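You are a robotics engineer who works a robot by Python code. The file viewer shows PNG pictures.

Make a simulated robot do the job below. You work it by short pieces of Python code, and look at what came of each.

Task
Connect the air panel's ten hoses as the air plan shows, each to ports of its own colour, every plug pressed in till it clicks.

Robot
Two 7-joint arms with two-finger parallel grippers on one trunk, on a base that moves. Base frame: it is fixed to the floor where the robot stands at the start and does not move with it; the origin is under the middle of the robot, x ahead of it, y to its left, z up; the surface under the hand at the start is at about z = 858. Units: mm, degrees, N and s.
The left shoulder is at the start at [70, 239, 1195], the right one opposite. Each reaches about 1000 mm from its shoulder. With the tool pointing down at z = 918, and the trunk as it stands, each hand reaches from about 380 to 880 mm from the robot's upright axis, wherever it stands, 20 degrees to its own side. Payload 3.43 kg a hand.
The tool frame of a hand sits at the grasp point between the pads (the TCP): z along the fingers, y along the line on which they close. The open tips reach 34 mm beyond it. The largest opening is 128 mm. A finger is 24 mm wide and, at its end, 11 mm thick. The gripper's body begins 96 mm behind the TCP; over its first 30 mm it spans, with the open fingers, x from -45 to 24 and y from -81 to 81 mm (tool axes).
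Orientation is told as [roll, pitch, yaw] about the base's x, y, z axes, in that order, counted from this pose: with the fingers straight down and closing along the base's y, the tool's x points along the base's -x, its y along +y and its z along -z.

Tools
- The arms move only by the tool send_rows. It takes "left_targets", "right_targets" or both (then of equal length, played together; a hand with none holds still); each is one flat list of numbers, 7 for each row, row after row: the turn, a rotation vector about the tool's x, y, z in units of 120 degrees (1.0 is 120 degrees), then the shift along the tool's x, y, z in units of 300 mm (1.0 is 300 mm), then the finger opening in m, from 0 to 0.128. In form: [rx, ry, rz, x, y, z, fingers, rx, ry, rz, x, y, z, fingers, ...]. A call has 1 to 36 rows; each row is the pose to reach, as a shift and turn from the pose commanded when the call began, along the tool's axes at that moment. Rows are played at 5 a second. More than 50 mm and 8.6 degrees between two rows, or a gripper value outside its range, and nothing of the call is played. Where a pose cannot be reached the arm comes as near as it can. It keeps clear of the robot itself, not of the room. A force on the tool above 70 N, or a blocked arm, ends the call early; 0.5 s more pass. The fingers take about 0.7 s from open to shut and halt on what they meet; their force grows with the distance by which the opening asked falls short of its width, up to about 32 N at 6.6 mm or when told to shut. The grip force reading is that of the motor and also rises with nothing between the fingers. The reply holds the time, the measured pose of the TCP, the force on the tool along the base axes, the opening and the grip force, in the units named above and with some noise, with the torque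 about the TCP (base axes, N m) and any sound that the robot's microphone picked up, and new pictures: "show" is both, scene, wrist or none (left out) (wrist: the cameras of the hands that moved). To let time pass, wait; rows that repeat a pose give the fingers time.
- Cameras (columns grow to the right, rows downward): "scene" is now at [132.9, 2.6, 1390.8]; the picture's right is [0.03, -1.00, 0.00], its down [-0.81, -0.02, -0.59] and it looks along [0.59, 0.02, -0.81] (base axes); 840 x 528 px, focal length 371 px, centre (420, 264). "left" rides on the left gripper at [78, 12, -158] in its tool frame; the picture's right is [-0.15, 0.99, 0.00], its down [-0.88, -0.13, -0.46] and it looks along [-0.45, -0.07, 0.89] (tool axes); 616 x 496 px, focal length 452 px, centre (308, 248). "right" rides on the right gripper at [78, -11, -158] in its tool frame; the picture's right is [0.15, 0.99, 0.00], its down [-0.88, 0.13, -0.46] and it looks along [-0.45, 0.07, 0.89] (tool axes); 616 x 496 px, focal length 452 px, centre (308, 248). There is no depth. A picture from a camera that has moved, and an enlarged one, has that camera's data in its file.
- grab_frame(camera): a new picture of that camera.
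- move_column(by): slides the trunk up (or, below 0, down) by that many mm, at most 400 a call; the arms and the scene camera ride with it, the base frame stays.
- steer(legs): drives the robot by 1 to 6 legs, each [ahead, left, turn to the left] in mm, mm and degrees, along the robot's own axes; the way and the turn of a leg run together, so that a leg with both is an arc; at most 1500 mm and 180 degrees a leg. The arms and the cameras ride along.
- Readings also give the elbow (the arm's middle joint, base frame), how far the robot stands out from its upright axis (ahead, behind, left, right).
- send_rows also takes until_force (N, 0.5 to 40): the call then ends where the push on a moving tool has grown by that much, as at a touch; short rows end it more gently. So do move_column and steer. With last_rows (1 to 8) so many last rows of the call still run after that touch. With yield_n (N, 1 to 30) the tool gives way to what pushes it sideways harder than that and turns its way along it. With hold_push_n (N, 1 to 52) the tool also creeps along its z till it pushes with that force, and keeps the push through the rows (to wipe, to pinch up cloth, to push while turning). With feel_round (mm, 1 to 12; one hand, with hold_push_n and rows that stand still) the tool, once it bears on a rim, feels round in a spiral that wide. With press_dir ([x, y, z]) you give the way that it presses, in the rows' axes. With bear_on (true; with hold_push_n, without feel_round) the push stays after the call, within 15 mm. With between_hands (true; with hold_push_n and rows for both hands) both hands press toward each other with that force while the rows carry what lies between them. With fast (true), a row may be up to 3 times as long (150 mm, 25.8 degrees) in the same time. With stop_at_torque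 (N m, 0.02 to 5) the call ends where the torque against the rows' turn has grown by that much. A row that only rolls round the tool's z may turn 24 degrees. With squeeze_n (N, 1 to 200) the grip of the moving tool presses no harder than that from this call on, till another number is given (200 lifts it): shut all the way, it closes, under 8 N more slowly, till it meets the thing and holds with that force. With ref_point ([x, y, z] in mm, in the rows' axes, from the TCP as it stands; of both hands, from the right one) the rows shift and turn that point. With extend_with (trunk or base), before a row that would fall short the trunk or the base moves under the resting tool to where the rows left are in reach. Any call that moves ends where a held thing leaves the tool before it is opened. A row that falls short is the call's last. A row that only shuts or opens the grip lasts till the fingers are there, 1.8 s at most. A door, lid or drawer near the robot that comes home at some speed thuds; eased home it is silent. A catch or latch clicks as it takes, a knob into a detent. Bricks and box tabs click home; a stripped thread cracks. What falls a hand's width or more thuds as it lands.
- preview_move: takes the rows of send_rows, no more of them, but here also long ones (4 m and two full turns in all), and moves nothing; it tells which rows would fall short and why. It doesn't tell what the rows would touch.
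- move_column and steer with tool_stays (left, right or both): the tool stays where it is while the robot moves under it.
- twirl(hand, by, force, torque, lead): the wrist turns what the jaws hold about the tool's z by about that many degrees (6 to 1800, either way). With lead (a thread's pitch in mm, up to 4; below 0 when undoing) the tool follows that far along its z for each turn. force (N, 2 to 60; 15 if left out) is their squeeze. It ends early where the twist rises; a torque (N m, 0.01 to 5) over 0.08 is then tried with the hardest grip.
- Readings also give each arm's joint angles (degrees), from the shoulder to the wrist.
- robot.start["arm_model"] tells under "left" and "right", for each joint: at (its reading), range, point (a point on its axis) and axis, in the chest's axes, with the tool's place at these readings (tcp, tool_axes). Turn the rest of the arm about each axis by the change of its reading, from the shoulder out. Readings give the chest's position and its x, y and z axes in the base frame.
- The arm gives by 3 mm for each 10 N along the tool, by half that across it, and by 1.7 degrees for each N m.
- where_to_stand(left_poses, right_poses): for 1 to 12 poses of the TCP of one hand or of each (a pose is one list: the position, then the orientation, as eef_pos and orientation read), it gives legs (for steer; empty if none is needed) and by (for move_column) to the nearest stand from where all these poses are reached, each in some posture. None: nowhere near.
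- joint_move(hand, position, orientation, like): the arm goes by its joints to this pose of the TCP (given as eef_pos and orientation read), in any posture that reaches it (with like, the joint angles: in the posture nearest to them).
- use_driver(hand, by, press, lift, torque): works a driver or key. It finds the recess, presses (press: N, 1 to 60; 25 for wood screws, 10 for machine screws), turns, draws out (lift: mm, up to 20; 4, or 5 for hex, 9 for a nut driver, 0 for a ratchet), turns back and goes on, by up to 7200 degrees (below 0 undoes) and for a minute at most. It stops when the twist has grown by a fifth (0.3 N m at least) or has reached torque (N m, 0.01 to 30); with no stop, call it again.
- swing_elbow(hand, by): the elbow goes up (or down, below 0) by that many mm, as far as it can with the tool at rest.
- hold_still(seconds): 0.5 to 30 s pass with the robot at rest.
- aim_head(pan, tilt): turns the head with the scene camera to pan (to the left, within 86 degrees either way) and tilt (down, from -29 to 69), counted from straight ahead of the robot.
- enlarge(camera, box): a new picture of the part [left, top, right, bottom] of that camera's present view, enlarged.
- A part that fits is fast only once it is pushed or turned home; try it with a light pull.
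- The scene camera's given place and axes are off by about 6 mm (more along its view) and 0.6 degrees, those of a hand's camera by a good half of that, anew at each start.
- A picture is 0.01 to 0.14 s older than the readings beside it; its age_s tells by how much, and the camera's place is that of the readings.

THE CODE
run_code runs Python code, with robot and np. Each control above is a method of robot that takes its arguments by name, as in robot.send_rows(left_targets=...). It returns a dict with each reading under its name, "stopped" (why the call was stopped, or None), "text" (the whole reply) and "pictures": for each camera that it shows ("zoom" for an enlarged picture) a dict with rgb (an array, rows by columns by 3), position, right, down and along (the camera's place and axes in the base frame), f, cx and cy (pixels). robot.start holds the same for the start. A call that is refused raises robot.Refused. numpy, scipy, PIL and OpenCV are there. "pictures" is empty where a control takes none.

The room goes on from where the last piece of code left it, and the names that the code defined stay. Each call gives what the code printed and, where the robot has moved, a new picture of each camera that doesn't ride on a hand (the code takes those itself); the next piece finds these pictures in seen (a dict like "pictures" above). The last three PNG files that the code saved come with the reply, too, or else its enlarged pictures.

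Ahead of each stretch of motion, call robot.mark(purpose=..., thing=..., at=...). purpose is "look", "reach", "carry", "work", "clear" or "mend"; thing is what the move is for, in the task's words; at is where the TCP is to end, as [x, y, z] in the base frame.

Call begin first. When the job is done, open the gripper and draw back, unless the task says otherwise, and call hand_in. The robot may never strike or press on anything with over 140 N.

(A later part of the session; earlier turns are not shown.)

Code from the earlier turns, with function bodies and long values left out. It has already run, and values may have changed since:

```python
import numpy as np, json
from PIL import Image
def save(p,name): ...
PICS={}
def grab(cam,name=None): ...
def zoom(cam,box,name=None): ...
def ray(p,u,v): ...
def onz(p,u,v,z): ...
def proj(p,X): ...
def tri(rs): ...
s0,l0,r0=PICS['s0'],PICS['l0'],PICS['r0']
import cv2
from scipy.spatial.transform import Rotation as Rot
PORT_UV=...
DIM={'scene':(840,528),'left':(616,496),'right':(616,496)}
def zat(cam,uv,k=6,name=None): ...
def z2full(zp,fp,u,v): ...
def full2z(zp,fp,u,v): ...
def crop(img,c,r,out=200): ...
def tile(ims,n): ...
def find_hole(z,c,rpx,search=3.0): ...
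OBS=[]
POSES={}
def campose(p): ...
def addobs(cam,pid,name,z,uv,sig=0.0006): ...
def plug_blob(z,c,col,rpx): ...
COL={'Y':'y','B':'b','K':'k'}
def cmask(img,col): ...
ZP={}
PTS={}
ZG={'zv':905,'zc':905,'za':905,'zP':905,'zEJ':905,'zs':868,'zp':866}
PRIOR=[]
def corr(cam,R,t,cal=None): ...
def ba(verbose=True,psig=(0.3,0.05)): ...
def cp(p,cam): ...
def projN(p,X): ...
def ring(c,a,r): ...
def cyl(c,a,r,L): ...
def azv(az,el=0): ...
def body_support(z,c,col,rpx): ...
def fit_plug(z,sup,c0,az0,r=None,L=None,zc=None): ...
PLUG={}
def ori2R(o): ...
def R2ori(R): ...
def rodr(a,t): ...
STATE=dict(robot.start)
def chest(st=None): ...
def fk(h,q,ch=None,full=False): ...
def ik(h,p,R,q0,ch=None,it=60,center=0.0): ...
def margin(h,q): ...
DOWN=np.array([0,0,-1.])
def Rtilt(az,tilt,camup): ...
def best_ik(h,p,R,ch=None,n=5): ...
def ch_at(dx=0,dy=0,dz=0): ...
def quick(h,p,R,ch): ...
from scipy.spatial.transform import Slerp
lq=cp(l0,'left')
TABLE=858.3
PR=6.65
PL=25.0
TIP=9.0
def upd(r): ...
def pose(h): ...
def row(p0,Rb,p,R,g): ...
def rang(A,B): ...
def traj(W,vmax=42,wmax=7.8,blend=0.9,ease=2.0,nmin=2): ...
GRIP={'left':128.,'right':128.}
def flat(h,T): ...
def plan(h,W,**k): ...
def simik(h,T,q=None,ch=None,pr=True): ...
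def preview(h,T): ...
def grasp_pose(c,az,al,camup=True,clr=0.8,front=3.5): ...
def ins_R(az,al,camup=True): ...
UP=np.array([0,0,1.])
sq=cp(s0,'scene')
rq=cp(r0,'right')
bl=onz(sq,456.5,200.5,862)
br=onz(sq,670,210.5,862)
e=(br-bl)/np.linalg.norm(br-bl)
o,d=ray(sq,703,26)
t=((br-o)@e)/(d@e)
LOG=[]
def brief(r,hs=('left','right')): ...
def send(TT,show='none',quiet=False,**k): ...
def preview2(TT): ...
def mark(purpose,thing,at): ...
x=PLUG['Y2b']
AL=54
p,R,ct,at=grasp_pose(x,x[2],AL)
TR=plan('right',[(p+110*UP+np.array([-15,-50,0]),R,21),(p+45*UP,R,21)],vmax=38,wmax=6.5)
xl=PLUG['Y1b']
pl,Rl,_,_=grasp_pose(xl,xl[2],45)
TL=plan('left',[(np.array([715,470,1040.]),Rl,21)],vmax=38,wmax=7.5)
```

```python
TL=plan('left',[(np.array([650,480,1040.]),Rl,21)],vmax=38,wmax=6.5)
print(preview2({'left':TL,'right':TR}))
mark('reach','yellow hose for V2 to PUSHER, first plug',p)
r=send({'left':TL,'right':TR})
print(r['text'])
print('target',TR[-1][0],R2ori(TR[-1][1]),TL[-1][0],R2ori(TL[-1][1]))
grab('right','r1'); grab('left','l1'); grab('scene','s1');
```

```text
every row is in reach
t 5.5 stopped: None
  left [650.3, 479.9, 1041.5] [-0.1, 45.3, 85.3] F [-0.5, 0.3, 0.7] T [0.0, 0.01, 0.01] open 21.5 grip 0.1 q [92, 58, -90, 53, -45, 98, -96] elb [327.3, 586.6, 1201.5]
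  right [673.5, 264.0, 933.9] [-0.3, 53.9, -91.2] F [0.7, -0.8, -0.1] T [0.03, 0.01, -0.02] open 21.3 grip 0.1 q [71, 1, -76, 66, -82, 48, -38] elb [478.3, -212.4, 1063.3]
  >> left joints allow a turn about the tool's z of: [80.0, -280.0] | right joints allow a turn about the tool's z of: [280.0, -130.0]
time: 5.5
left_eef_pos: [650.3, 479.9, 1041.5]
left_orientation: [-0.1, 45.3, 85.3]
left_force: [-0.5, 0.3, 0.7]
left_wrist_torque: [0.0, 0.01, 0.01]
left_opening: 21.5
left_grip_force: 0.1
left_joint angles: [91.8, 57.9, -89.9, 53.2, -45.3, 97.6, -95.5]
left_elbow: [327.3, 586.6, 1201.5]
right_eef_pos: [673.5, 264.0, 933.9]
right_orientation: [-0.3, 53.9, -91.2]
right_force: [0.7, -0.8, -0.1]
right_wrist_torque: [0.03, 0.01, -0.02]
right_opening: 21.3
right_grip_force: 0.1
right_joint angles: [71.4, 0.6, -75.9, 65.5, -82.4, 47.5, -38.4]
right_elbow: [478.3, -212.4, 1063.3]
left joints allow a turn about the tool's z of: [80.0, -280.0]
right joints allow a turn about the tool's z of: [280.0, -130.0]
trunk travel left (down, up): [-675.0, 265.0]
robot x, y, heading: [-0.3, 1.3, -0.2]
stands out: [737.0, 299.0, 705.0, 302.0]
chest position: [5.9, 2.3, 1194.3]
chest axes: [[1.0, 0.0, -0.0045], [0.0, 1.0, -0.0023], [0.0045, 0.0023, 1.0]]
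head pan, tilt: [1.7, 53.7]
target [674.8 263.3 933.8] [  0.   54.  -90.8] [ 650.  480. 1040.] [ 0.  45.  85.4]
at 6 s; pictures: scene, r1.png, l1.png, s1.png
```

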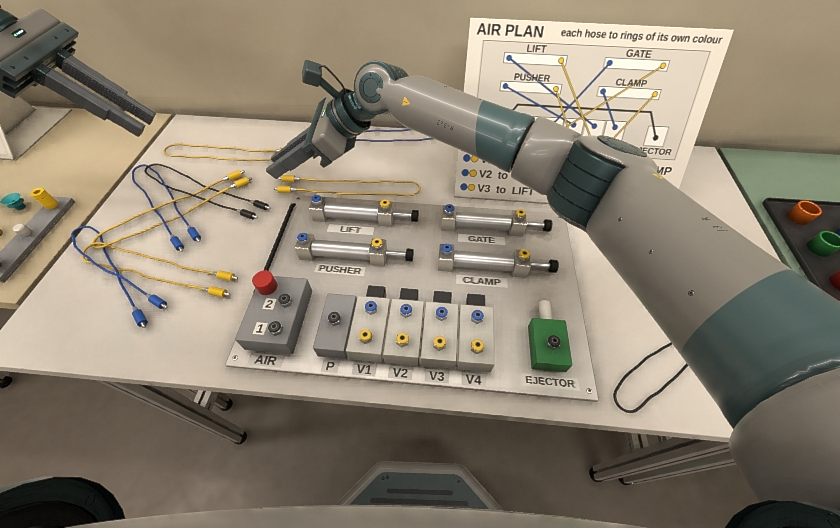

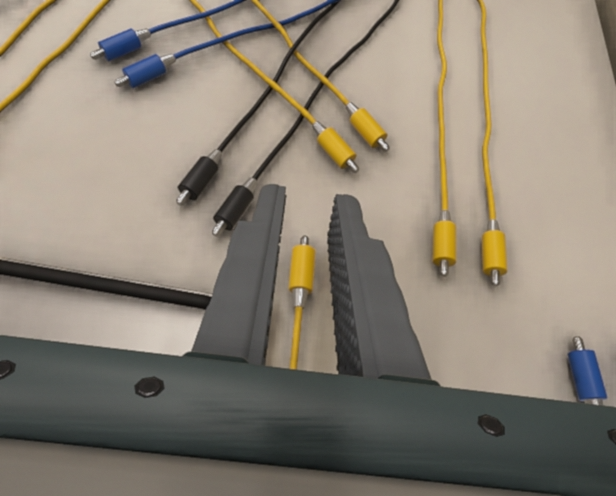

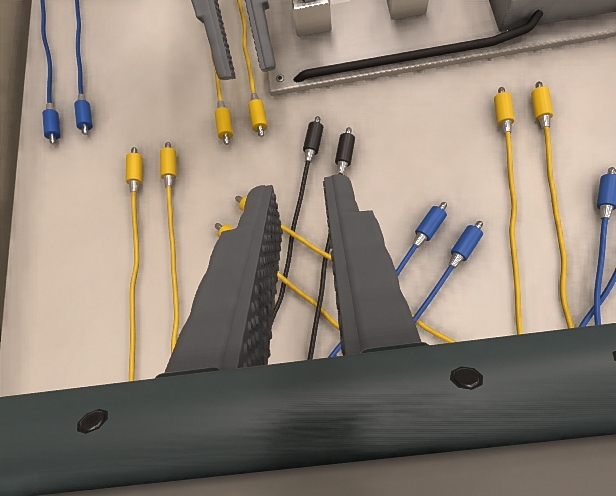

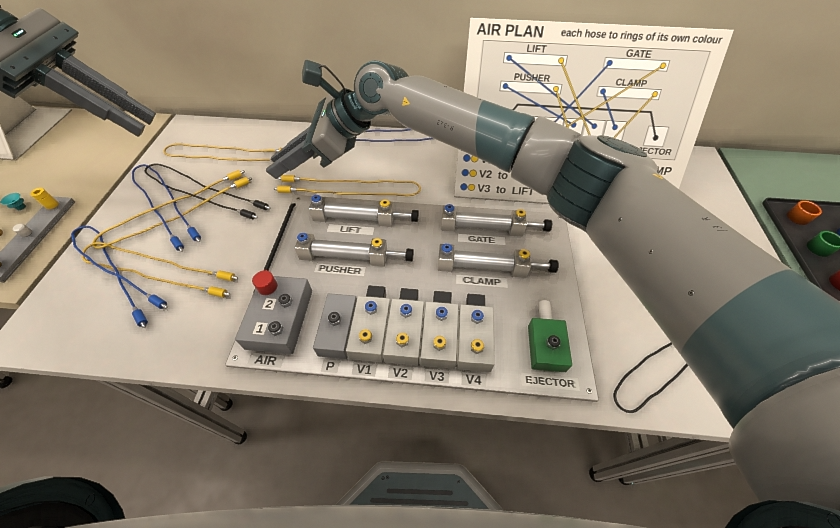

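```python
def cmask(img,col):
    f=cv2.GaussianBlur(img.astype(np.float32),(0,0),0.8); r,g,b=f[...,0],f[...,1],f[...,2]
    if col=='y': return (r-b>0.55*r)&(r>70)&(g>0.55*r)
    if col=='b': return (b-r>0.25*b)&(b>40)
    L=f.mean(2); bg=np.percentile(L,70)
    return ((L<0.62*bg)&(abs(r-b)<0.08*r+7))|(L<0.36*bg)
def look(cam,X,size=45,name=None):
    """zoom on world point X, about size mm to each side"""
    fp=cp(FULL[cam],cam); uv=projN(fp,X); dist=(np.array(X)-fp['position'])@fp['along']; W,H=DIM[cam]
    if dist<20 or not(0<uv[0]<W and 0<uv[1]<H): return None
    k=float(np.clip(H/(2*size*fp['f']/dist),1.2,6)); z=zat(cam,uv,k,name)
    return z
FULL={'left':PICS['l1'],'right':PICS['r1'],'scene':PICS['s1']}
def fresh(*cams):
    for c in cams: FULL[c]=grab(c)
def draw_plug(im,q,c,a,colr=(255,0,0)):
    for P in (cyl(c,a,PR,PL),cyl(c+a*(PL/2+TIP/2),a,2.65,TIP)):
        hull=cv2.convexHull(((projN(q,P)-0.5)*16).astype(np.int32)); cv2.polylines(im,[hull],True,colr,1,cv2.LINE_AA,4)
def meas_plug(cam,X,az,col,pid=None,name=None,z=None,sig=0.0007,zc=None):
    z=z or look(cam,X,30)
    if z is None: return None
    q=cp(z,cam); dist=(np.array(X)-q['position'])@q['along']; c=projN(q,X); rpx=PR*q['f']/dist
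    s=body_support(z,c,col,rpx)
    if s is None: return None
    zc=X[2] if zc is None else zc
    x,e=fit_plug(q,s[0],X,az,r=PR,L=PL+.1,zc=zc); e=e*dist/q['f']
    C=np.array([x[0],x[1],zc]); im=z['rgb'].copy(); draw_plug(im,q,C,azv(x[2]))
    im=crop(im,projN(q,C),28*q['f']/dist,200); cv2.putText(im,'%s %s %.2f'%(name,cam[0],e),(2,14),0,0.5,(255,0,0),1)
    if pid and e<0.33: addobs(cam,pid,name,z,projN(q,C),max(sig,0.2/dist)*(2 if col=='k' else 1))
    return C,x[2],e,im
def meas_port(cam,n,pid,search=2.0):
    z=look(cam,PTS[n],25)
    if z is None: return None
    q=cp(z,cam); dist=(PTS[n]-q['position'])@q['along']; c=projN(q,PTS[n]); rr=2.0 if n.startswith('scr') else 3.35
    r=find_hole(z,c,rr*q['f']/dist,search*3.35/rr)
    if r and pid: addobs(cam,pid,n,z,r[0],max(0.0004,0.12/dist))
    im=z['rgb'].copy(); cv2.drawMarker(im,tuple(int(v) for v in c),(255,0,0),0,10,1)
    if r: cv2.drawMarker(im,tuple(int(v) for v in r[0]),(0,255,0),1,10,1)
    im=crop(im,c,16*q['f']/dist,200); cv2.putText(im,n+' '+cam[0],(2,14),0,0.5,(255,0,0),1)
    return (None if not r else onz(q,*r[0],PTS[n][2])),im
ims=[]
for (pid,n),(z,cc,m) in ZP.items():
    OBS[:]=[o for o in OBS if not(o[1]==pid and o[2]==n)]
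    r=meas_plug(POSES[pid][0],PTS[n],PLUG[n][2],COL[n[0]],pid,n,z=z)
    if n[0]=='K': ims.append(r[3])
for cam,pid,L in (('right','r1','Y2b Y1a Y1b Y3a Y3b K1b B2a B2b B1b'),('left','l1','Y2a Y2b Y1a Y1b B1a B1b K1a K1b B2a B2b Y4a Y4b B3b')):
    for n in L.split():
        r=meas_plug(cam,PTS[n],PLUG[n][2],COL[n[0]],pid,n)
        if r: print(cam,n,r[0]-PTS[n],round(r[1],1),round(r[2],2)); ims.append(r[3])
for cam,pid,L in (('left','l1',['scrFL']),('scene','s1',list(PORT_UV)+['scrFL','scrNL','scrNR'])):
    for n in L:
        r=meas_port(cam,n,pid)
        if r and cam=='left': ims.append(r[1])
Image.fromarray(tile(ims,6)).save('a.png')
ba()
for n in ('Y2b','Y2a','PUSHy','V2y'): print(n,PTS[n])
```

```text
right Y2b [ 2.3 -2.4  0. ] 89.9 0.19
right Y1a [ 0.5 -3.2  0. ] -94.9 0.21
right Y1b [ 0.9 -3.3  0. ] -95.0 0.2
right Y3a [ 2.  -3.8  0. ] -52.0 0.15
right Y3b [ 2.  -3.3  0. ] -49.4 0.13
right K1b [ 4.1 -4.2  0. ] -110.7 1.43
right B2a [ 4.2 -6.5  0. ] -134.3 0.26
right B2b [ 3.3 -6.   0. ] -134.1 0.25
right B1b [-0.5 -1.3  0. ] 92.8 0.27
left Y2a [ 4.7 10.4  0. ] 90.4 0.11
left Y2b [ 5.  10.3  0. ] 90.2 0.12
left Y1a [4.1 9.7 0. ] -94.1 0.13
left Y1b [4.2 9.7 0. ] -93.9 0.13
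left B1a [ 3.5 11.1  0. ] 94.3 0.2
left B1b [ 3.6 11.2  0. ] 94.1 0.21
left K1a [5.2 9.5 0. ] -112.0 0.27
left K1b [5.4 9.4 0. ] -111.2 0.22
left B2a [4.4 6.5 0. ] -136.4 0.2
left B2b [4.  6.5 0. ] -137.0 0.2
left Y4a [8.  8.7 0. ] -101.7 0.2
left Y4b [8.3 8.5 0. ] -101.7 0.18
left B3b [7.7 6.7 0. ] -117.4 1.03
rms 0.20334063593582113 n 102
scene [1.58, 6.98, 9.73, -0.63, 0.16, -0.12] sd [1.36, 1.14, 1.89, 0.09, 0.1, 0.1]
left [1.27, 1.64, 4.75, 0.15, 0.28, 0.13] sd [0.98, 1.1, 1.69, 0.14, 0.11, 0.11]
right [0.43, -1.0, -2.91, 0.07, 0.03, -0.3] sd [0.83, 1.12, 1.31, 0.13, 0.11, 0.11]
{'zEJ': (900.7, 49.7), 'zP': (906.4, 57.7), 'za': (903.7, 50.3), 'zc': (903.2, 1.0), 'zp': (855.9, 1.0), 'zs': (858.1, 1.1), 'zv': (901.1, 0.9)}
bad []
Y2b [677.6 288.4 855.9]
Y2a [709.5 288.6 855.9]
PUSHy [512.   83.  903.2]
V2y [345.7  31.9 901.1]
at 6 s; pictures: a.png
```

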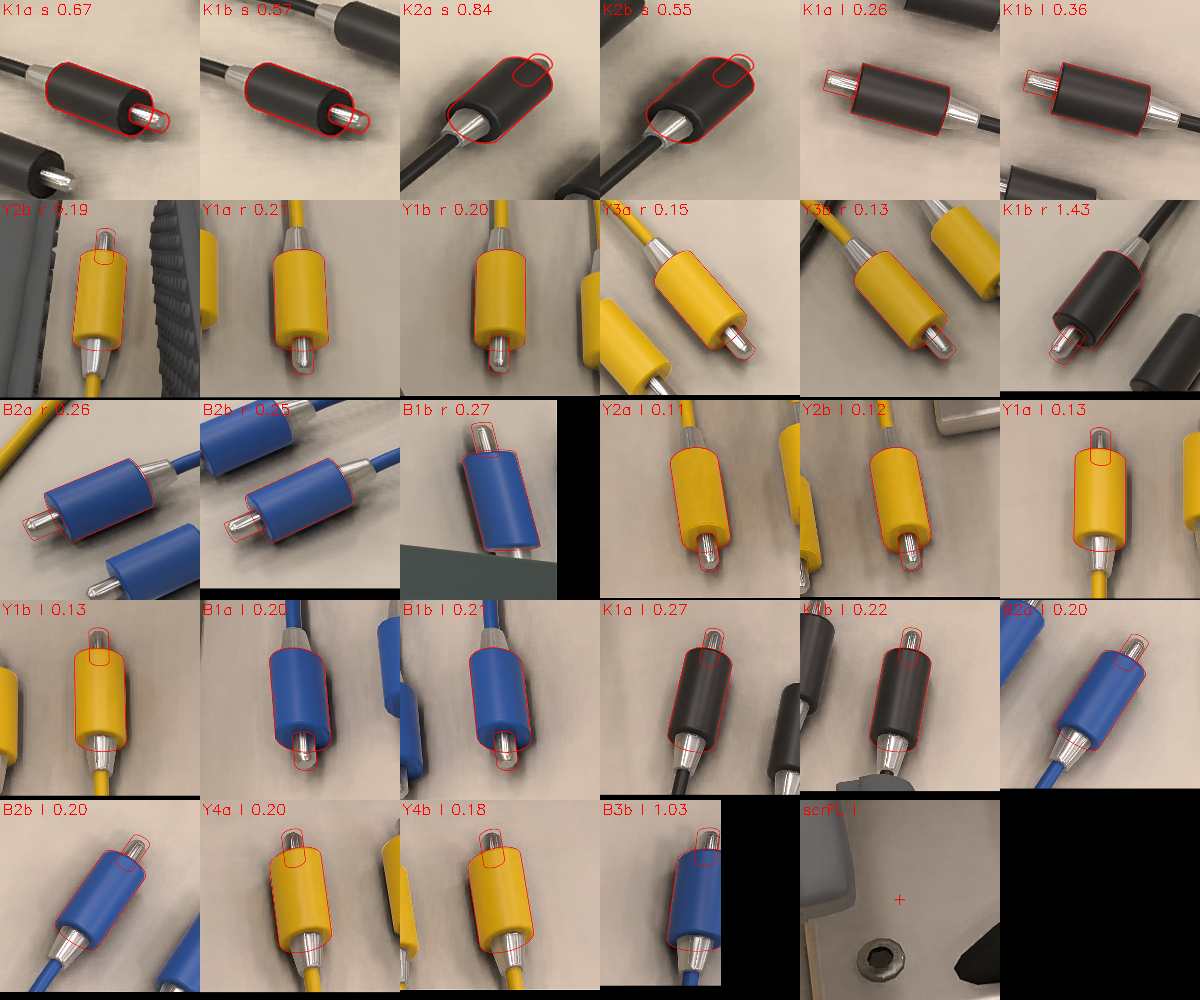

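```python
def finger_pts(h,st=None):
    st=st or STATE; p=np.array(st[h+'_eef_pos']); R=ori2R(st[h+'_orientation']); g=st[h+'_opening']/2
    return [p+np.array([[12,s*g,-10],[12,s*g,34],[-12,s*g,34],[-12,s*g,-10]])@R.T for s in(1,-1)]
def draw_f(im,q,h,st=None):
    for P in finger_pts(h,st): cv2.polylines(im,[((projN(q,P)-0.5)*16).astype(np.int32)],False,(255,0,0),1,cv2.LINE_AA,4)
ims=[]
for cam,h in (('right','right'),('left','left'),('left','right'),('scene','right'),('scene','left')):
    p_,R_=pose(h); X=p_+R_[:,2]*28; z=look(cam,X,28); q=cp(z,cam); im=z['rgb'].copy(); im=np.clip((im/255.)**0.6*255,0,255).astype(np.uint8); draw_f(im,q,h)
    dist=(X-q['position'])@q['along']; ims.append(crop(im,projN(q,X),28*q['f']/dist,400))
Image.fromarray(tile(ims,3)).save('a.png')
for cam,n in (('right','Y2b'),('right','Y3a'),('left','Y2a'),('left','Y1a'),('left','Y4a'),('left','B1b'),('scene','Y4a')):
    z=look(cam,PTS[n],30); q=cp(z,cam); dist=(PTS[n]-q['position'])@q['along']; s=body_support(z,projN(q,PTS[n]),COL[n[0]],PR*q['f']/dist)
    print(cam,n,np.round(fit_plug(q,s[0],PTS[n],PLUG[n][2],zc=ZG['zp'])[0],2).tolist())
print(np.linalg.norm(PTS['V1b']-PTS['V4b'])/3,np.linalg.norm(PTS['V1b']-PTS['V1y']),np.linalg.norm(PTS['LIFTb']-PTS['LIFTy']),np.linalg.norm(PTS['LIFTb']-PTS['PUSHb']),np.linalg.norm(PTS['LIFTb']-PTS['GATEb']))
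```

```text
right Y2b [677.67, 288.26, 90.17, 6.72, 25.63]
right Y3a [715.11, 402.08, -51.76, 6.89, 25.42]
left Y2a [709.63, 288.96, 90.08, 6.87, 25.39]
left Y1a [796.38, 315.04, -94.28, 6.78, 25.58]
left Y4a [468.32, 337.71, -102.0, 6.84, 25.43]
left B1b [841.88, 244.86, 93.88, 6.87, 25.1]
scene Y4a [467.94, 337.22, -101.76, 6.83, 25.26]
51.95301976601138 45.94087681598087 124.88620596726129 89.83516338471999 239.69364440602973
at 6 s; pictures: a.png
```

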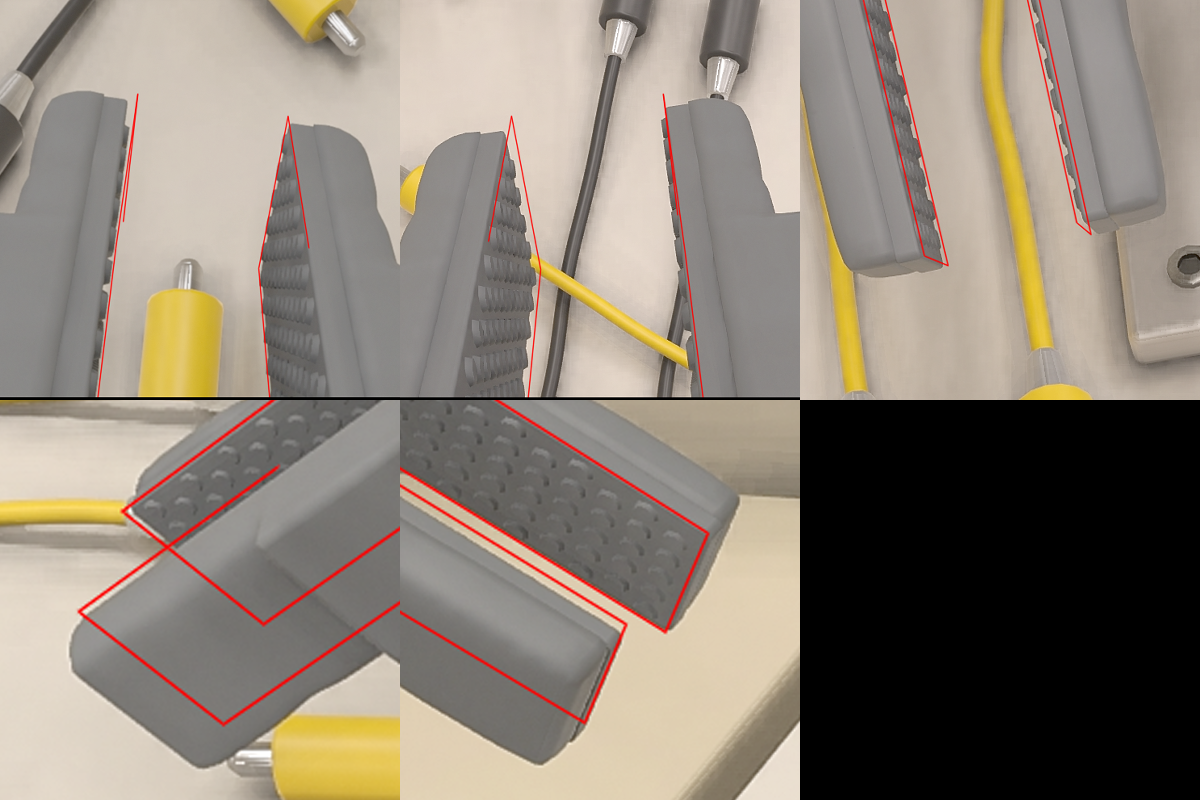

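```python
PR=6.78; PL=25.3
TABLE=ZG['zp']-PR
h='right'
C,az,e,im=meas_plug(h,PTS['Y2b'],90,'y'); print(C,az,e)
p,R,ct,at=grasp_pose(C,az,AL,clr=0.8)
p0,_=pose(h)
T=plan(h,[(p+12*UP,R,21)],vmax=25)
r=send({h:T}); print('target',T[-1][0])
T=plan(h,[(p-3*UP,R,21)],vmax=2.5,ease=0)
r=send({h:T},until_force=2.5)
p1,R1=pose(h); print('corner z',(p1+R1@[-12,0,34])[2],'table est',TABLE,'target',p)
grab(h,'a');
```

```text
[677.7 288.3 855.9] 90.14236121099495 0.11764471919186462
t 6.8 stopped: None
  right [676.1, 265.0, 892.5] [0.4, 53.9, -89.6] F [-0.2, 0.7, 0.1] T [-0.03, -0.02, -0.02] open 21.3 grip 0.0 q [68, -1, -76, 60, -81, 47, -46] elb [470.3, -200.0, 1042.2]
  >> right joints allow a turn about the tool's z of: [280.0, -120.0]
target [677.7 267.  891.6]
t 9.0 stopped: stopped in row 7 (right hand): the force on the tool changed by as much as was asked; the commanded pose now lies on the row's line, as far along as the tool got
  right [679.4, 268.9, 880.6] [0.1, 54.4, -89.7] F [1.5, -0.7, 2.0] T [0.08, -0.01, -0.03] open 20.9 grip 0.0 q [67, -2, -75, 58, -80, 48, -49] elb [467.3, -191.5, 1033.7]
  >> right joints allow a turn about the tool's z of: [230.0, -120.0] | stopped in row 7 (right hand): the force on the tool changed by as much as was asked; the commanded pose now lies on the row's line, as far along as the tool got
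corner z 851.0506400272957 table est 849.122732489119 target [677.7 267.  879.6]
at 9 s; pictures: scene, a.png
```

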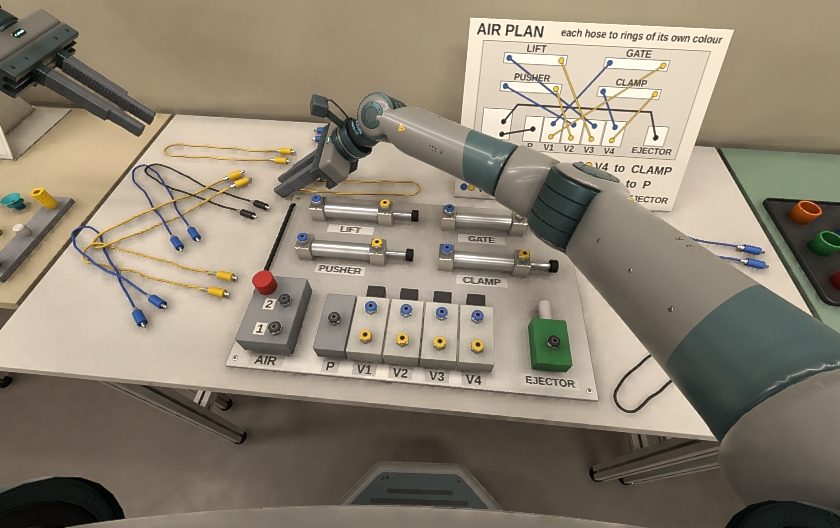

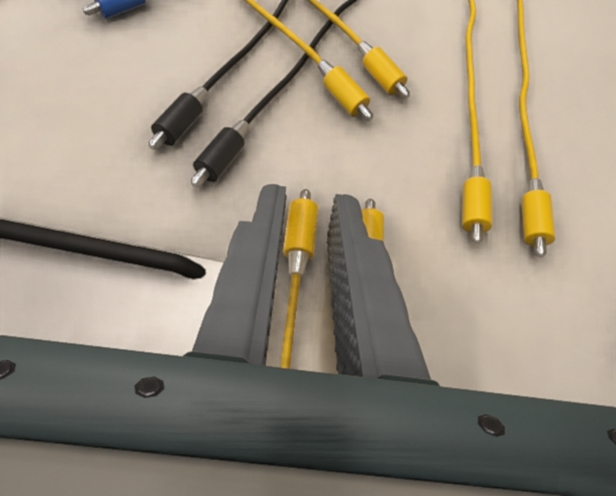

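```python
MOUNT={}
for h,pp in (('left',l0),('right',r0)):
    Rc,tc=campose(pp); Rt=ori2R(robot.start[h+'_orientation']); pt=np.array(robot.start[h+'_eef_pos'])
    MOUNT[h]=(Rt.T@Rc,Rt.T@(tc-pt)); print(h,MOUNT[h][1],np.round(MOUNT[h][0].T,4).tolist())
for k in range(4):
    g=robot.grab_frame(camera='right'); p_=g['pictures']['right']; print(p_['position'],np.round(p_['along'],4).tolist(),p_['age_s'],g['text'][:200])
Rc,tc=campose(p_); Rt=Rc@MOUNT['right'][0].T; print(tc-Rt@MOUNT['right'][1],R2ori(Rt))
for nm,h,st in (('r1','right',LOG[0]),('l1','left',LOG[0])):
    Rc,tc=campose(PICS[nm]); Rt=ori2R(st[h+'_orientation']); print(nm,Rt.T@(tc-np.array(st[h+'_eef_pos'])),np.round((Rt.T@Rc).T,4).tolist())
fresh('right','scene','left')
ims=[]
for cam in ('right','left'):
    r=meas_plug(cam,PTS['Y2b'],90,'y'); print(cam,r[:3]); 
    z=look(cam,PTS['Y2b'],28); q=cp(z,cam); im=z['rgb'].copy(); draw_f(im,q,'right'); draw_plug(im,q,PTS['Y2b'],azv(90)); ims.append(im)
Image.fromarray(tile(ims,2)).save('a.png')
```

```text
left [  78.6   12.9 -158.3] [[-0.1485, 0.9889, -0.0003], [-0.8789, -0.1321, -0.4583], [-0.4533, -0.0678, 0.8888]]
right [  76.5  -11.6 -157. ] [[0.1451, 0.9894, -0.0024], [-0.8815, 0.1282, -0.4544], [-0.4493, 0.068, 0.8908]]
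[ 668.4  184.9 1033.8] [0.0645, 0.4607, -0.8852] 0.015 taken
[ 668.4  184.9 1033.8] [0.0645, 0.4607, -0.8852] 0.015 taken
[ 668.4  184.9 1033.8] [0.0645, 0.4607, -0.8852] 0.015 taken
[ 668.4  184.9 1033.8] [0.0645, 0.4607, -0.8852] 0.015 taken
[679.3 267.7 880. ] [  0.1  54.2 -89.4]
r1 [  77.3  -12.6 -159.4] [[0.1485, 0.9889, -0.0016], [-0.8814, 0.1317, -0.4536], [-0.4483, 0.0687, 0.8912]]
l1 [  76.9   11.1 -159.8] [[-0.1474, 0.9891, -0.0005], [-0.8794, -0.1313, -0.4577], [-0.4528, -0.067, 0.8891]]
right (array([677.9, 288. , 855.9]), np.float64(90.15737024004756), np.float64(0.1391088715134332))
left (array([677.8, 289. , 855.9]), np.float64(90.04983027656984), np.float64(0.12863323760354087))
at 9 s; pictures: a.png
```

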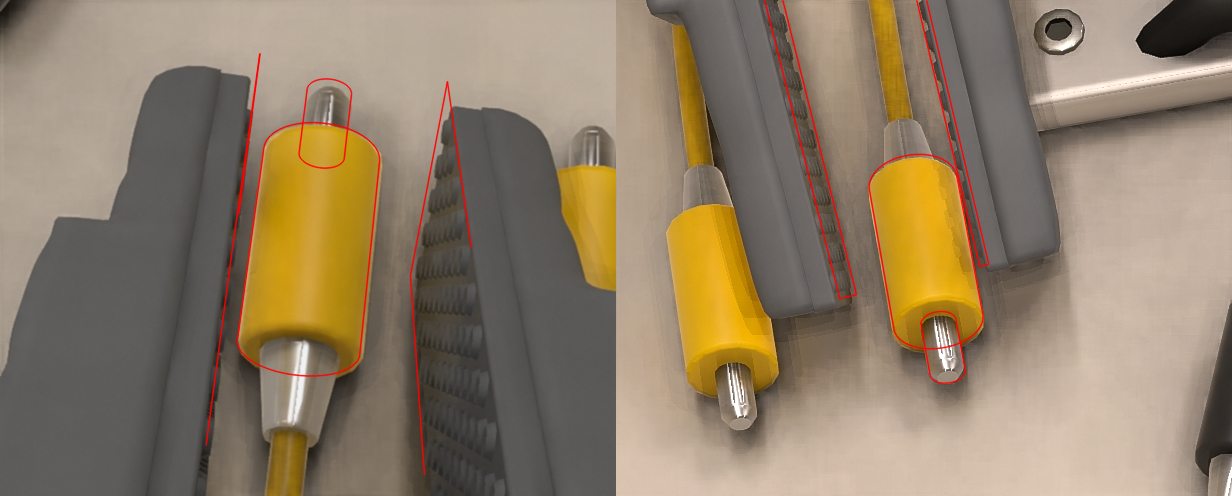

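```python
MS=[]
def msample(h,pic,st):
    Rc,tc=campose(pic); Rt=ori2R(st[h+'_orientation']); Rm=Rt.T@Rc; tm=Rt.T@(tc-np.array(st[h+'_eef_pos']))
    if h=='right': Rm=np.diag([1,-1,1])@Rm@np.diag([-1,1,1]); tm=tm*[1,-1,1]
    MS.append((Rm,tm))
msample('left',l0,robot.start); msample('right',r0,robot.start); msample('left',PICS['l1'],LOG[0]); msample('right',PICS['r1'],LOG[0]); msample('right',FULL['right'],LOG[2]); msample('left',FULL['left'],LOG[2])
def set_mount():
    Rm=Rot.from_matrix([m[0] for m in MS]).mean().as_matrix(); tm=np.mean([m[1] for m in MS],0)
    print('mount mean',np.round(tm,2).tolist(),np.round(Rm.T,4).tolist(),len(MS))
    return Rm,tm
Rm,tm=set_mount()
yaw=np.arctan2(-Rm[0,0],Rm[1,0]); pit=np.arccos(Rm[2,2]); print(np.degrees([yaw,pit]))
Rm=Rot.from_euler('z',yaw).as_matrix()@np.array([[0,1,0],[-np.cos(pit),0,-np.sin(pit)],[-np.sin(pit),0,np.cos(pit)]]).T
tm=np.array([77.6,11.5,-158.3])
MOUNT={'left':(Rm,tm),'right':(np.diag([1,-1,1])@Rm@np.diag([-1,1,1]),tm*[1,-1,1])}
def pose_from(h,pic):
    Rc,tc=campose(pic); Rt=Rc@MOUNT[h][0].T; return tc-Rt@MOUNT[h][1],Rt
PC={}
def pose(h):
    if h not in PC:
        FULL[h]=grab(h); PC[h]=pose_from(h,FULL[h])
    return PC[h][0].copy(),PC[h][1].copy()
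def upd(r):
    PC.clear()
    for k,v in r.items():
        if k not in('pictures','text','stopped'): STATE[k]=v
    return r
def finger_pts(h,st=None):
    p,R=pose(h); g=STATE[h+'_opening']/2
    return [p+np.array([[12,s*g,-10],[12,s*g,34],[-12,s*g,34],[-12,s*g,-10]])@R.T for s in(1,-1)]
def brief(r,hs=('left','right')):
    print('t',r.get('time'),'stopped:',r['stopped'])
    for h in hs:
        p,R=pose(h); msample(h,FULL[h],r)
        print(' ',h,p,R2ori(R),'F',r[h+'_force'],'T',r[h+'_wrist_torque'],'open',r[h+'_opening'],'grip',r[h+'_grip_force'],'q',np.round(r[h+'_joint angles']).astype(int).tolist(),'elb',np.round(r[h+'_elbow']))
    known=('left','right','time','trunk travel','robot x','stands out','chest','head pan','stopped in')
    ex=[l for l in r['text'].split('\n') if l.strip() and not l.startswith(known)]
    if ex: print('  >>',' | '.join(ex))
h='right'
p1,R1=pose(h); print(p1,R2ori(R1),'corner',p1+R1@[-12,0,34])
mark('reach','yellow hose for V2 to PUSHER, first plug',p1)
pg=np.array([677.9,p1[1],p1[2]+0.4])
r=send({h:[(pg,R1,21),(pg,R1,0),(pg,R1,0)]})
pose(h); z=look(h,PTS['Y2b'],28,'a')
```

```text
mount mean [76.95, 11.73, -158.61] [[-0.1475, 0.9891, -0.0001], [-0.8801, -0.1312, -0.4563], [-0.4513, -0.0672, 0.8899]] 6
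[ 8.5 27.1]
[679.4 268.4 878.5] [  0.   54.4 -89.6] corner [679.3 289.1 848.9]
t 9.8 stopped: None
  right [676.2 268.4 878.2] [ -0.3  54.3 -89.9] F [-0.7, 0.2, -0.3] T [0.02, 0.0, 0.01] open 12.6 grip 32.2 q [67, -2, -75, 58, -80, 47, -48] elb [ 465. -194. 1035.]
at 10 s; pictures: scene, a.png
```

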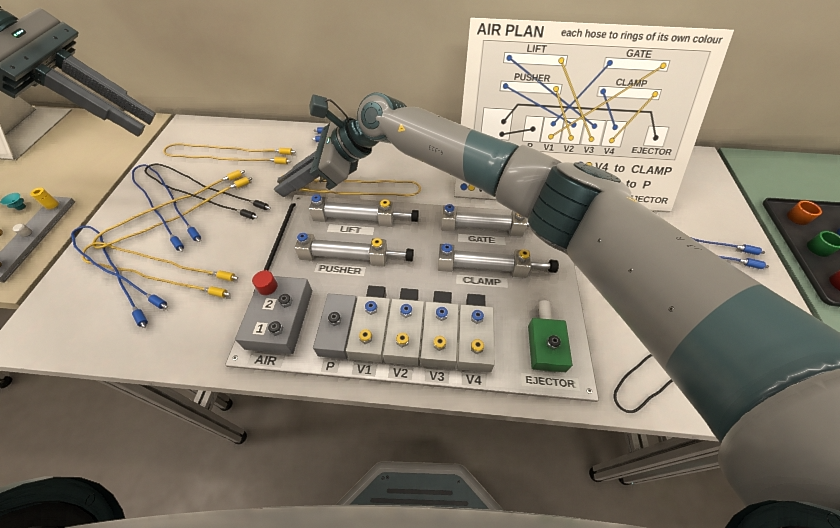

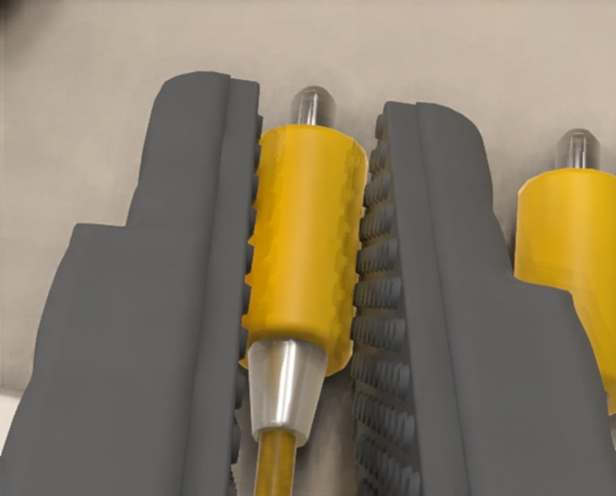

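```python
HOLD={}
def set_hold(h,C,az):
    p,R=pose(h); ct=R.T@(np.array(C)-p); at=R.T@azv(az); ct[1]=0; at[1]=0; at/=np.linalg.norm(at)
    HOLD[h]=dict(c=ct,a=at); print('hold',np.round(ct,2).tolist(),'axis angle from z',np.degrees(np.arctan2(at[0],at[2])))
def ins_pose(h,port,az,gap,H=None):
    """TCP pose with the plug upright, its tip gap mm above the port top"""
    H=H or HOLD[h]; a=H['a']; camup=a[0]>0; tilt=np.degrees(np.arctan2(abs(a[0]),a[2]))
    R=Rtilt(az,tilt,not camup)
    w=R@a; R=Rot.from_rotvec(np.cross(w,DOWN)).as_matrix()@R
    X=PTS[port] if isinstance(port,str) else port
    return X+UP*(gap+TIP+PL/2)-R@H['c'],R
h='right'
set_hold(h,[676.2,288.2,855.9],90.1)
p,R=pose(h)
pi,Ri=ins_pose(h,'PUSHy',140,14)
W=[(p+75*UP,R,0),(pi+50*UP,Ri,0),(pi,Ri,0)]
T=plan(h,W,vmax=36,wmax=7.5,blend=1.6)
simik(h,T); print(preview(h,T))
for t in T: print(t[0]+t[1]@(HOLD[h]['c']+HOLD[h]['a']*21.6),'tool z',(t[1][:,2]).round(2).tolist(),'cam',t[0]+t[1]@MOUNT[h][1])
```

```text
hold [-6.59, 0.0, 29.09] axis angle from z 35.671562698090455
n 25 err 0.0 worst 21 [67, -2, -75, 57, -80, 48, -49] end [89, 16, -95, 86, -56, 74, 104]
every row is in reach
[675.9 309.8 864.8] tool z [-0.01, 0.81, -0.58] cam [ 665.6  185.  1042.5]
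[675.9 309.8 891.6] tool z [-0.01, 0.81, -0.58] cam [ 665.6  185.  1069.3]
[674.8 307.6 920.7] tool z [-0.0, 0.81, -0.59] cam [ 665.4  184.4 1099.6]
[670.5 299.5 931.5] tool z [0.01, 0.79, -0.61] cam [ 664.8  182.1 1114.4]
[664.3 288.2 933. ] tool z [0.02, 0.76, -0.65] cam [ 664.9  178.6 1120.7]
[657.8 276.6 934. ] tool z [0.03, 0.73, -0.68] cam [ 665.7  174.5 1125.7]
[651.1 264.9 934.9] tool z [0.03, 0.7, -0.71] cam [ 667.1  169.6 1129.7]
[644.  253.  935.9] tool z [0.03, 0.67, -0.74] cam [ 669.1  164.  1132.6]
[636.6 241.  936.9] tool z [0.02, 0.64, -0.77] cam [ 671.3  157.5 1134.6]
[628.9 229.  938. ] tool z [0.01, 0.6, -0.8] cam [ 673.8  150.1 1135.6]
[620.9 216.9 939.2] tool z [-0.01, 0.57, -0.82] cam [ 676.2  141.7 1135.6]
[612.6 204.7 940.6] tool z [-0.04, 0.54, -0.84] cam [ 678.5  132.3 1134.6]
[604.  192.6 942. ] tool z [-0.07, 0.51, -0.86] cam [ 680.5  121.9 1132.9]
[595.2 180.6 943.7] tool z [-0.1, 0.48, -0.87] cam [ 681.9  110.5 1130.3]
[586.1 168.6 945.6] tool z [-0.13, 0.45, -0.88] cam [ 682.7   98.1 1127.1]
[576.7 156.8 947.6] tool z [-0.17, 0.43, -0.89] cam [ 682.7   84.7 1123.2]
[567.2 145.1 949.9] tool z [-0.21, 0.41, -0.89] cam [ 681.8   70.4 1118.9]
[557.5 133.5 952.5] tool z [-0.26, 0.39, -0.88] cam [ 679.9   55.3 1114.3]
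[547.7 122.1 955.3] tool z [-0.3, 0.38, -0.87] cam [ 676.8   39.4 1109.4]
[537.8 111.  958.3] tool z [-0.34, 0.37, -0.86] cam [ 672.5   22.9 1104.4]
[527.9 100.  961.6] tool z [-0.38, 0.37, -0.85] cam [ 667.     5.8 1099.5]
[518.4  89.8 963.3] tool z [-0.42, 0.37, -0.83] cam [ 660.6  -10.9 1093.3]
[512.9  83.9 949.5] tool z [-0.44, 0.37, -0.81] cam [ 656.2  -20.8 1075. ]
[512.   83.  926.1] tool z [-0.45, 0.37, -0.81] cam [ 655.5  -22.4 1050.9]
[512.   83.  917.3] tool z [-0.45, 0.37, -0.81] cam [ 655.5  -22.4 1042. ]
at 10 s; pictures: scene
```

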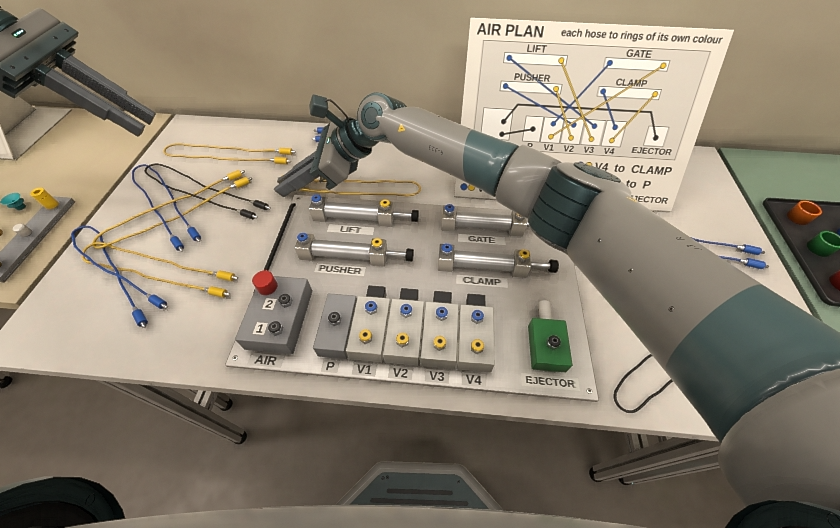

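```python
W=[(p+90*UP,R,0),(pi+50*UP,Ri,0),(pi,Ri,0)]
T=plan(h,W,vmax=36,wmax=7.5,blend=1.6)
mark('carry','yellow hose, first plug to PUSHER yellow port',pi-23*UP)
r=send({h:T}); print('target',pi,R2ori(Ri))
fresh('scene'); save(FULL[h],'a.png')
def plug_world(h):
    p,R=pose(h); return p+R@HOLD[h]['c'],R@HOLD[h]['a']
def view_ins(h,port,cams=None,size=32,name='b'):
    C,a=plug_world(h); ims=[]
    for cam in cams or (h,'scene'):
        X=(C+PTS[port])/2; z=look(cam,X,size)
        if z is None: continue
        q=cp(z,cam); im=z['rgb'].copy(); draw_plug(im,q,C,a)
        cv2.polylines(im,[((projN(q,ring(PTS[port],UP,3.35))-0.5)*16).astype(np.int32)],True,(0,255,0),1,cv2.LINE_AA,4)
        dist=(X-q['position'])@q['along']; ims.append(crop(im,projN(q,X),size*q['f']/dist,520))
    Image.fromarray(np.hstack(ims)).save(name+'.png')
view_ins(h,'PUSHy')
```

```text
t 15.5 stopped: None
  right [530.4  69.8 959.1] [  0.2 -35.7 139.8] F [-0.6, 0.6, 0.8] T [0.01, 0.02, 0.04] open 12.6 grip 32.6 q [88, 16, -92, 87, -58, 76, 106] elb [ 489. -329. 1173.]
target [529.1  68.6 958.7] [  0.  -35.7 140. ]
at 16 s; pictures: scene, a.png, b.png
```

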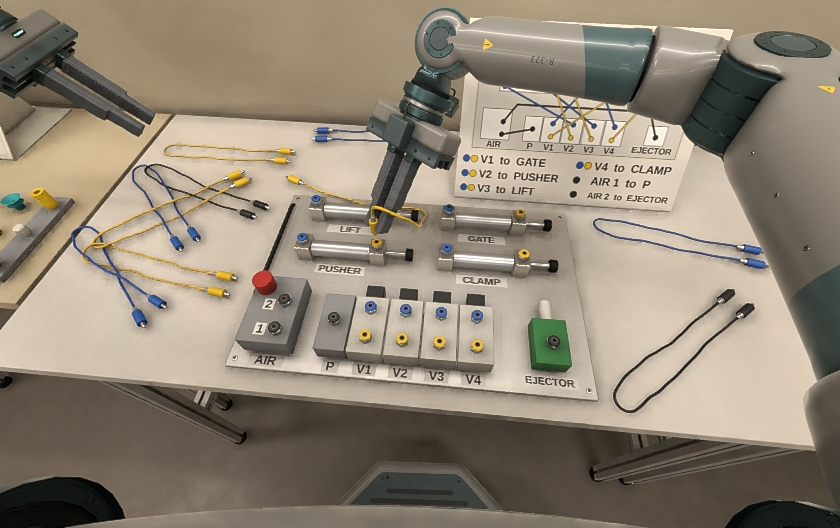

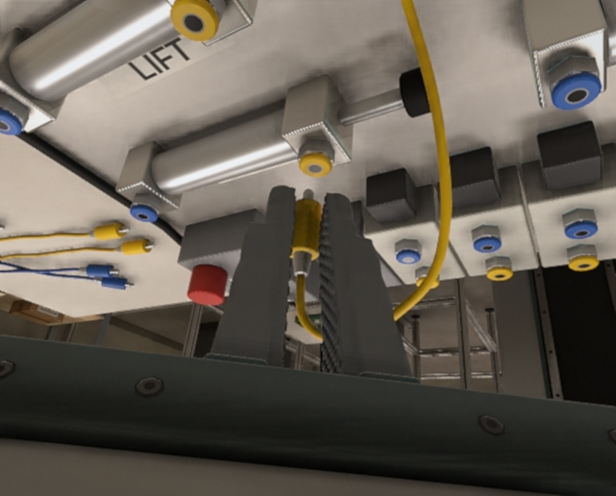

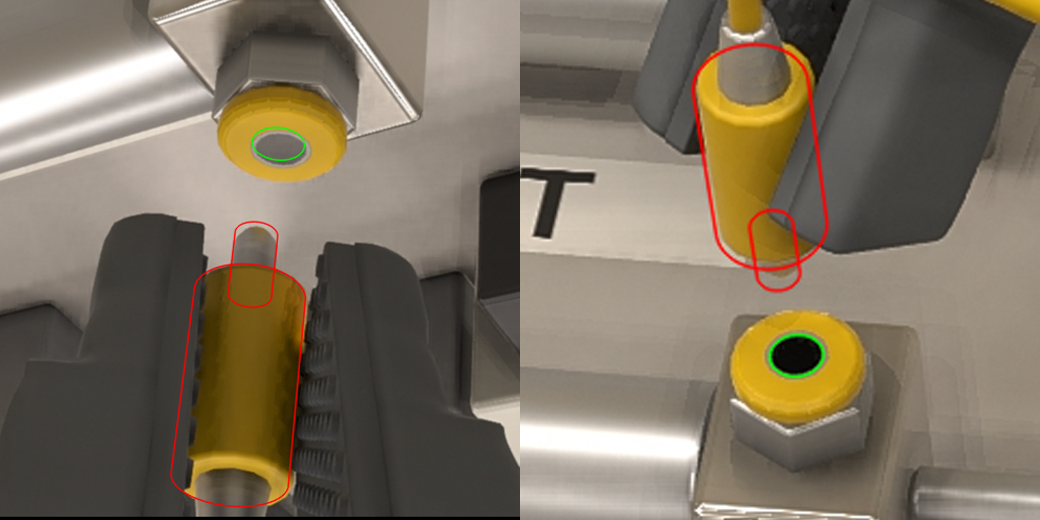

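```python
PRIOR[:]=[('Y2b',2,855.8,0.5)]
ims=[]
for n in ['LIFTy','LIFTb','PUSHb','PUSHy','CLAMPb','V1b','V2b','V3b','V2y','V3y']:
    r=meas_port('right',n,'r2')
    if r: print(n,None if r[0] is None else r[0]-PTS[n]); ims.append(r[1])
Image.fromarray(tile(ims,5)).save('a.png')
ba(); print(PTS['PUSHy'])
p,R=pose(h)
pi,Ri=ins_pose(h,'PUSHy',140,4)
mark('work','press the yellow plug into the PUSHER yellow port',pi-13*UP)
r=send({h:plan(h,[(pi,Ri,0)],vmax=5,ease=1)}); print('target',pi,R2ori(Ri))
C,a=plug_world(h); print('tip - port',C+a*(PL/2+TIP)-PTS['PUSHy'],np.round(a,3).tolist())
fresh('scene'); view_ins(h,'PUSHy',size=25)
```

```text
LIFTy [-1.4  0.5  0. ]
PUSHb [-1.3 -0.3  0. ]
PUSHy [-1.1  0.3  0. ]
CLAMPb [-0.8  0.8  0. ]
V1b None
V2b [-0.5  0.3  0. ]
V3b [-0.4  0.5  0. ]
V2y [-0.3  0.2  0. ]
V3y [-0.2  0.4  0. ]
rms 0.2386726613901774 n 110
scene [1.17, 7.97, 8.86, -0.57, 0.21, -0.11] sd [0.83, 0.94, 0.75, 0.08, 0.08, 0.06]
left [1.67, 0.98, 3.69, 0.06, 0.24, 0.14] sd [0.92, 1.01, 0.7, 0.13, 0.11, 0.08]
right [0.79, -1.22, -4.13, 0.04, -0.06, -0.29] sd [0.43, 0.47, 0.45, 0.07, 0.07, 0.06]
{'zEJ': (898.9, 49.6), 'zP': (907.8, 57.4), 'za': (905.4, 50.0), 'zc': (903.4, 0.4), 'zp': (856.1, 0.3), 'zs': (858.3, 0.6), 'zv': (901.3, 0.5)}
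bad []
[511.5  82.9 903.4]
t 16.7 stopped: None
  right [528.6  68.6 949.2] [  0.2 -35.6 140. ] F [0.2, 0.4, -0.2] T [-0.05, -0.01, 0.01] open 12.6 grip 31.6 q [87, 16, -92, 88, -59, 75, 105] elb [ 490. -331. 1167.]
target [528.6  68.6 948.9] [  0.  -35.7 140. ]
tip - port [ 0.  -0.1  4.3] [-0.0, -0.003, -1.0]
at 17 s; pictures: scene, a.png, b.png
```

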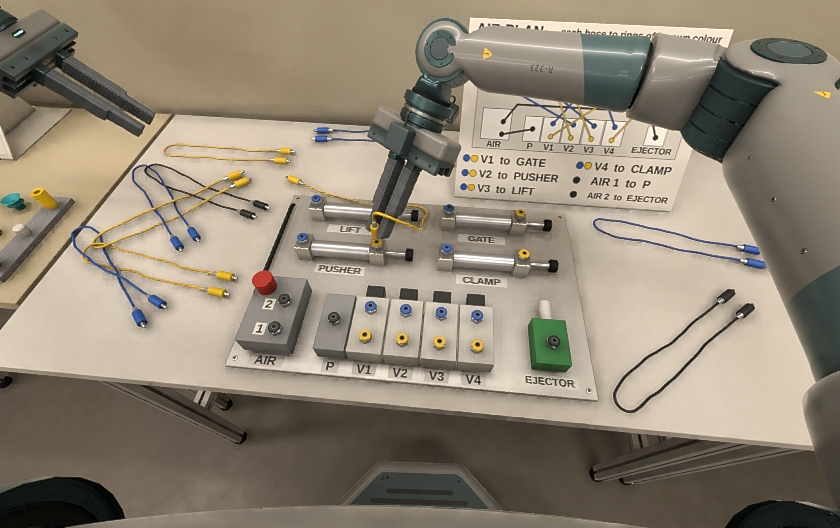

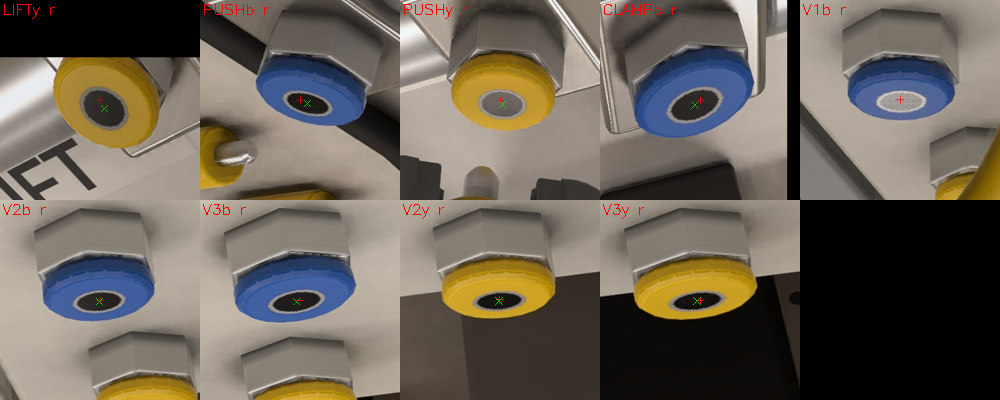

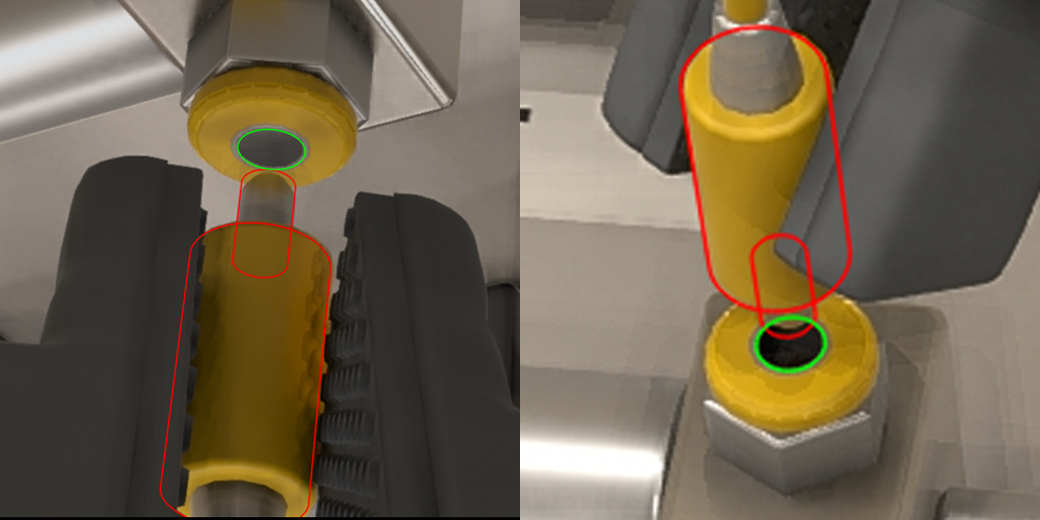

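```python
def tiprel(h,port):
    C,a=plug_world(h); return C+a*(PL/2+TIP)-PTS[port]
p,R=pose(h)
T=[(p-UP*d,R,0) for d in np.arange(2,20.1,1.5)]
r=send({h:T},until_force=15); print(r['text'].split('\n')[-3:]); print('tip - port',tiprel(h,'PUSHy'))
fresh('scene'); view_ins(h,'PUSHy',size=25)
```

```text
t 20.1 stopped: stopped in row 13 (right hand): the force on the tool changed by as much as was asked; the commanded pose now lies on the row's line, as far along as the tool got
  right [528.2  68.  935.4] [  0.2 -35.8 139.9] F [-2.3, 0.7, 1.7] T [0.07, 0.16, 0.05] open 12.6 grip 32.2 q [86, 16, -93, 87, -60, 74, 105] elb [ 489. -330. 1158.]
  >> heard: snap
['head pan, tilt: [1.7, 53.7]', 'heard: snap', "stopped in row 13 (right hand): the force on the tool changed by as much as was asked; the commanded pose now lies on the row's line, as far along as the tool got"]
tip - port [-0.4 -0.6 -9.4]
at 20 s; pictures: scene, b.png
```

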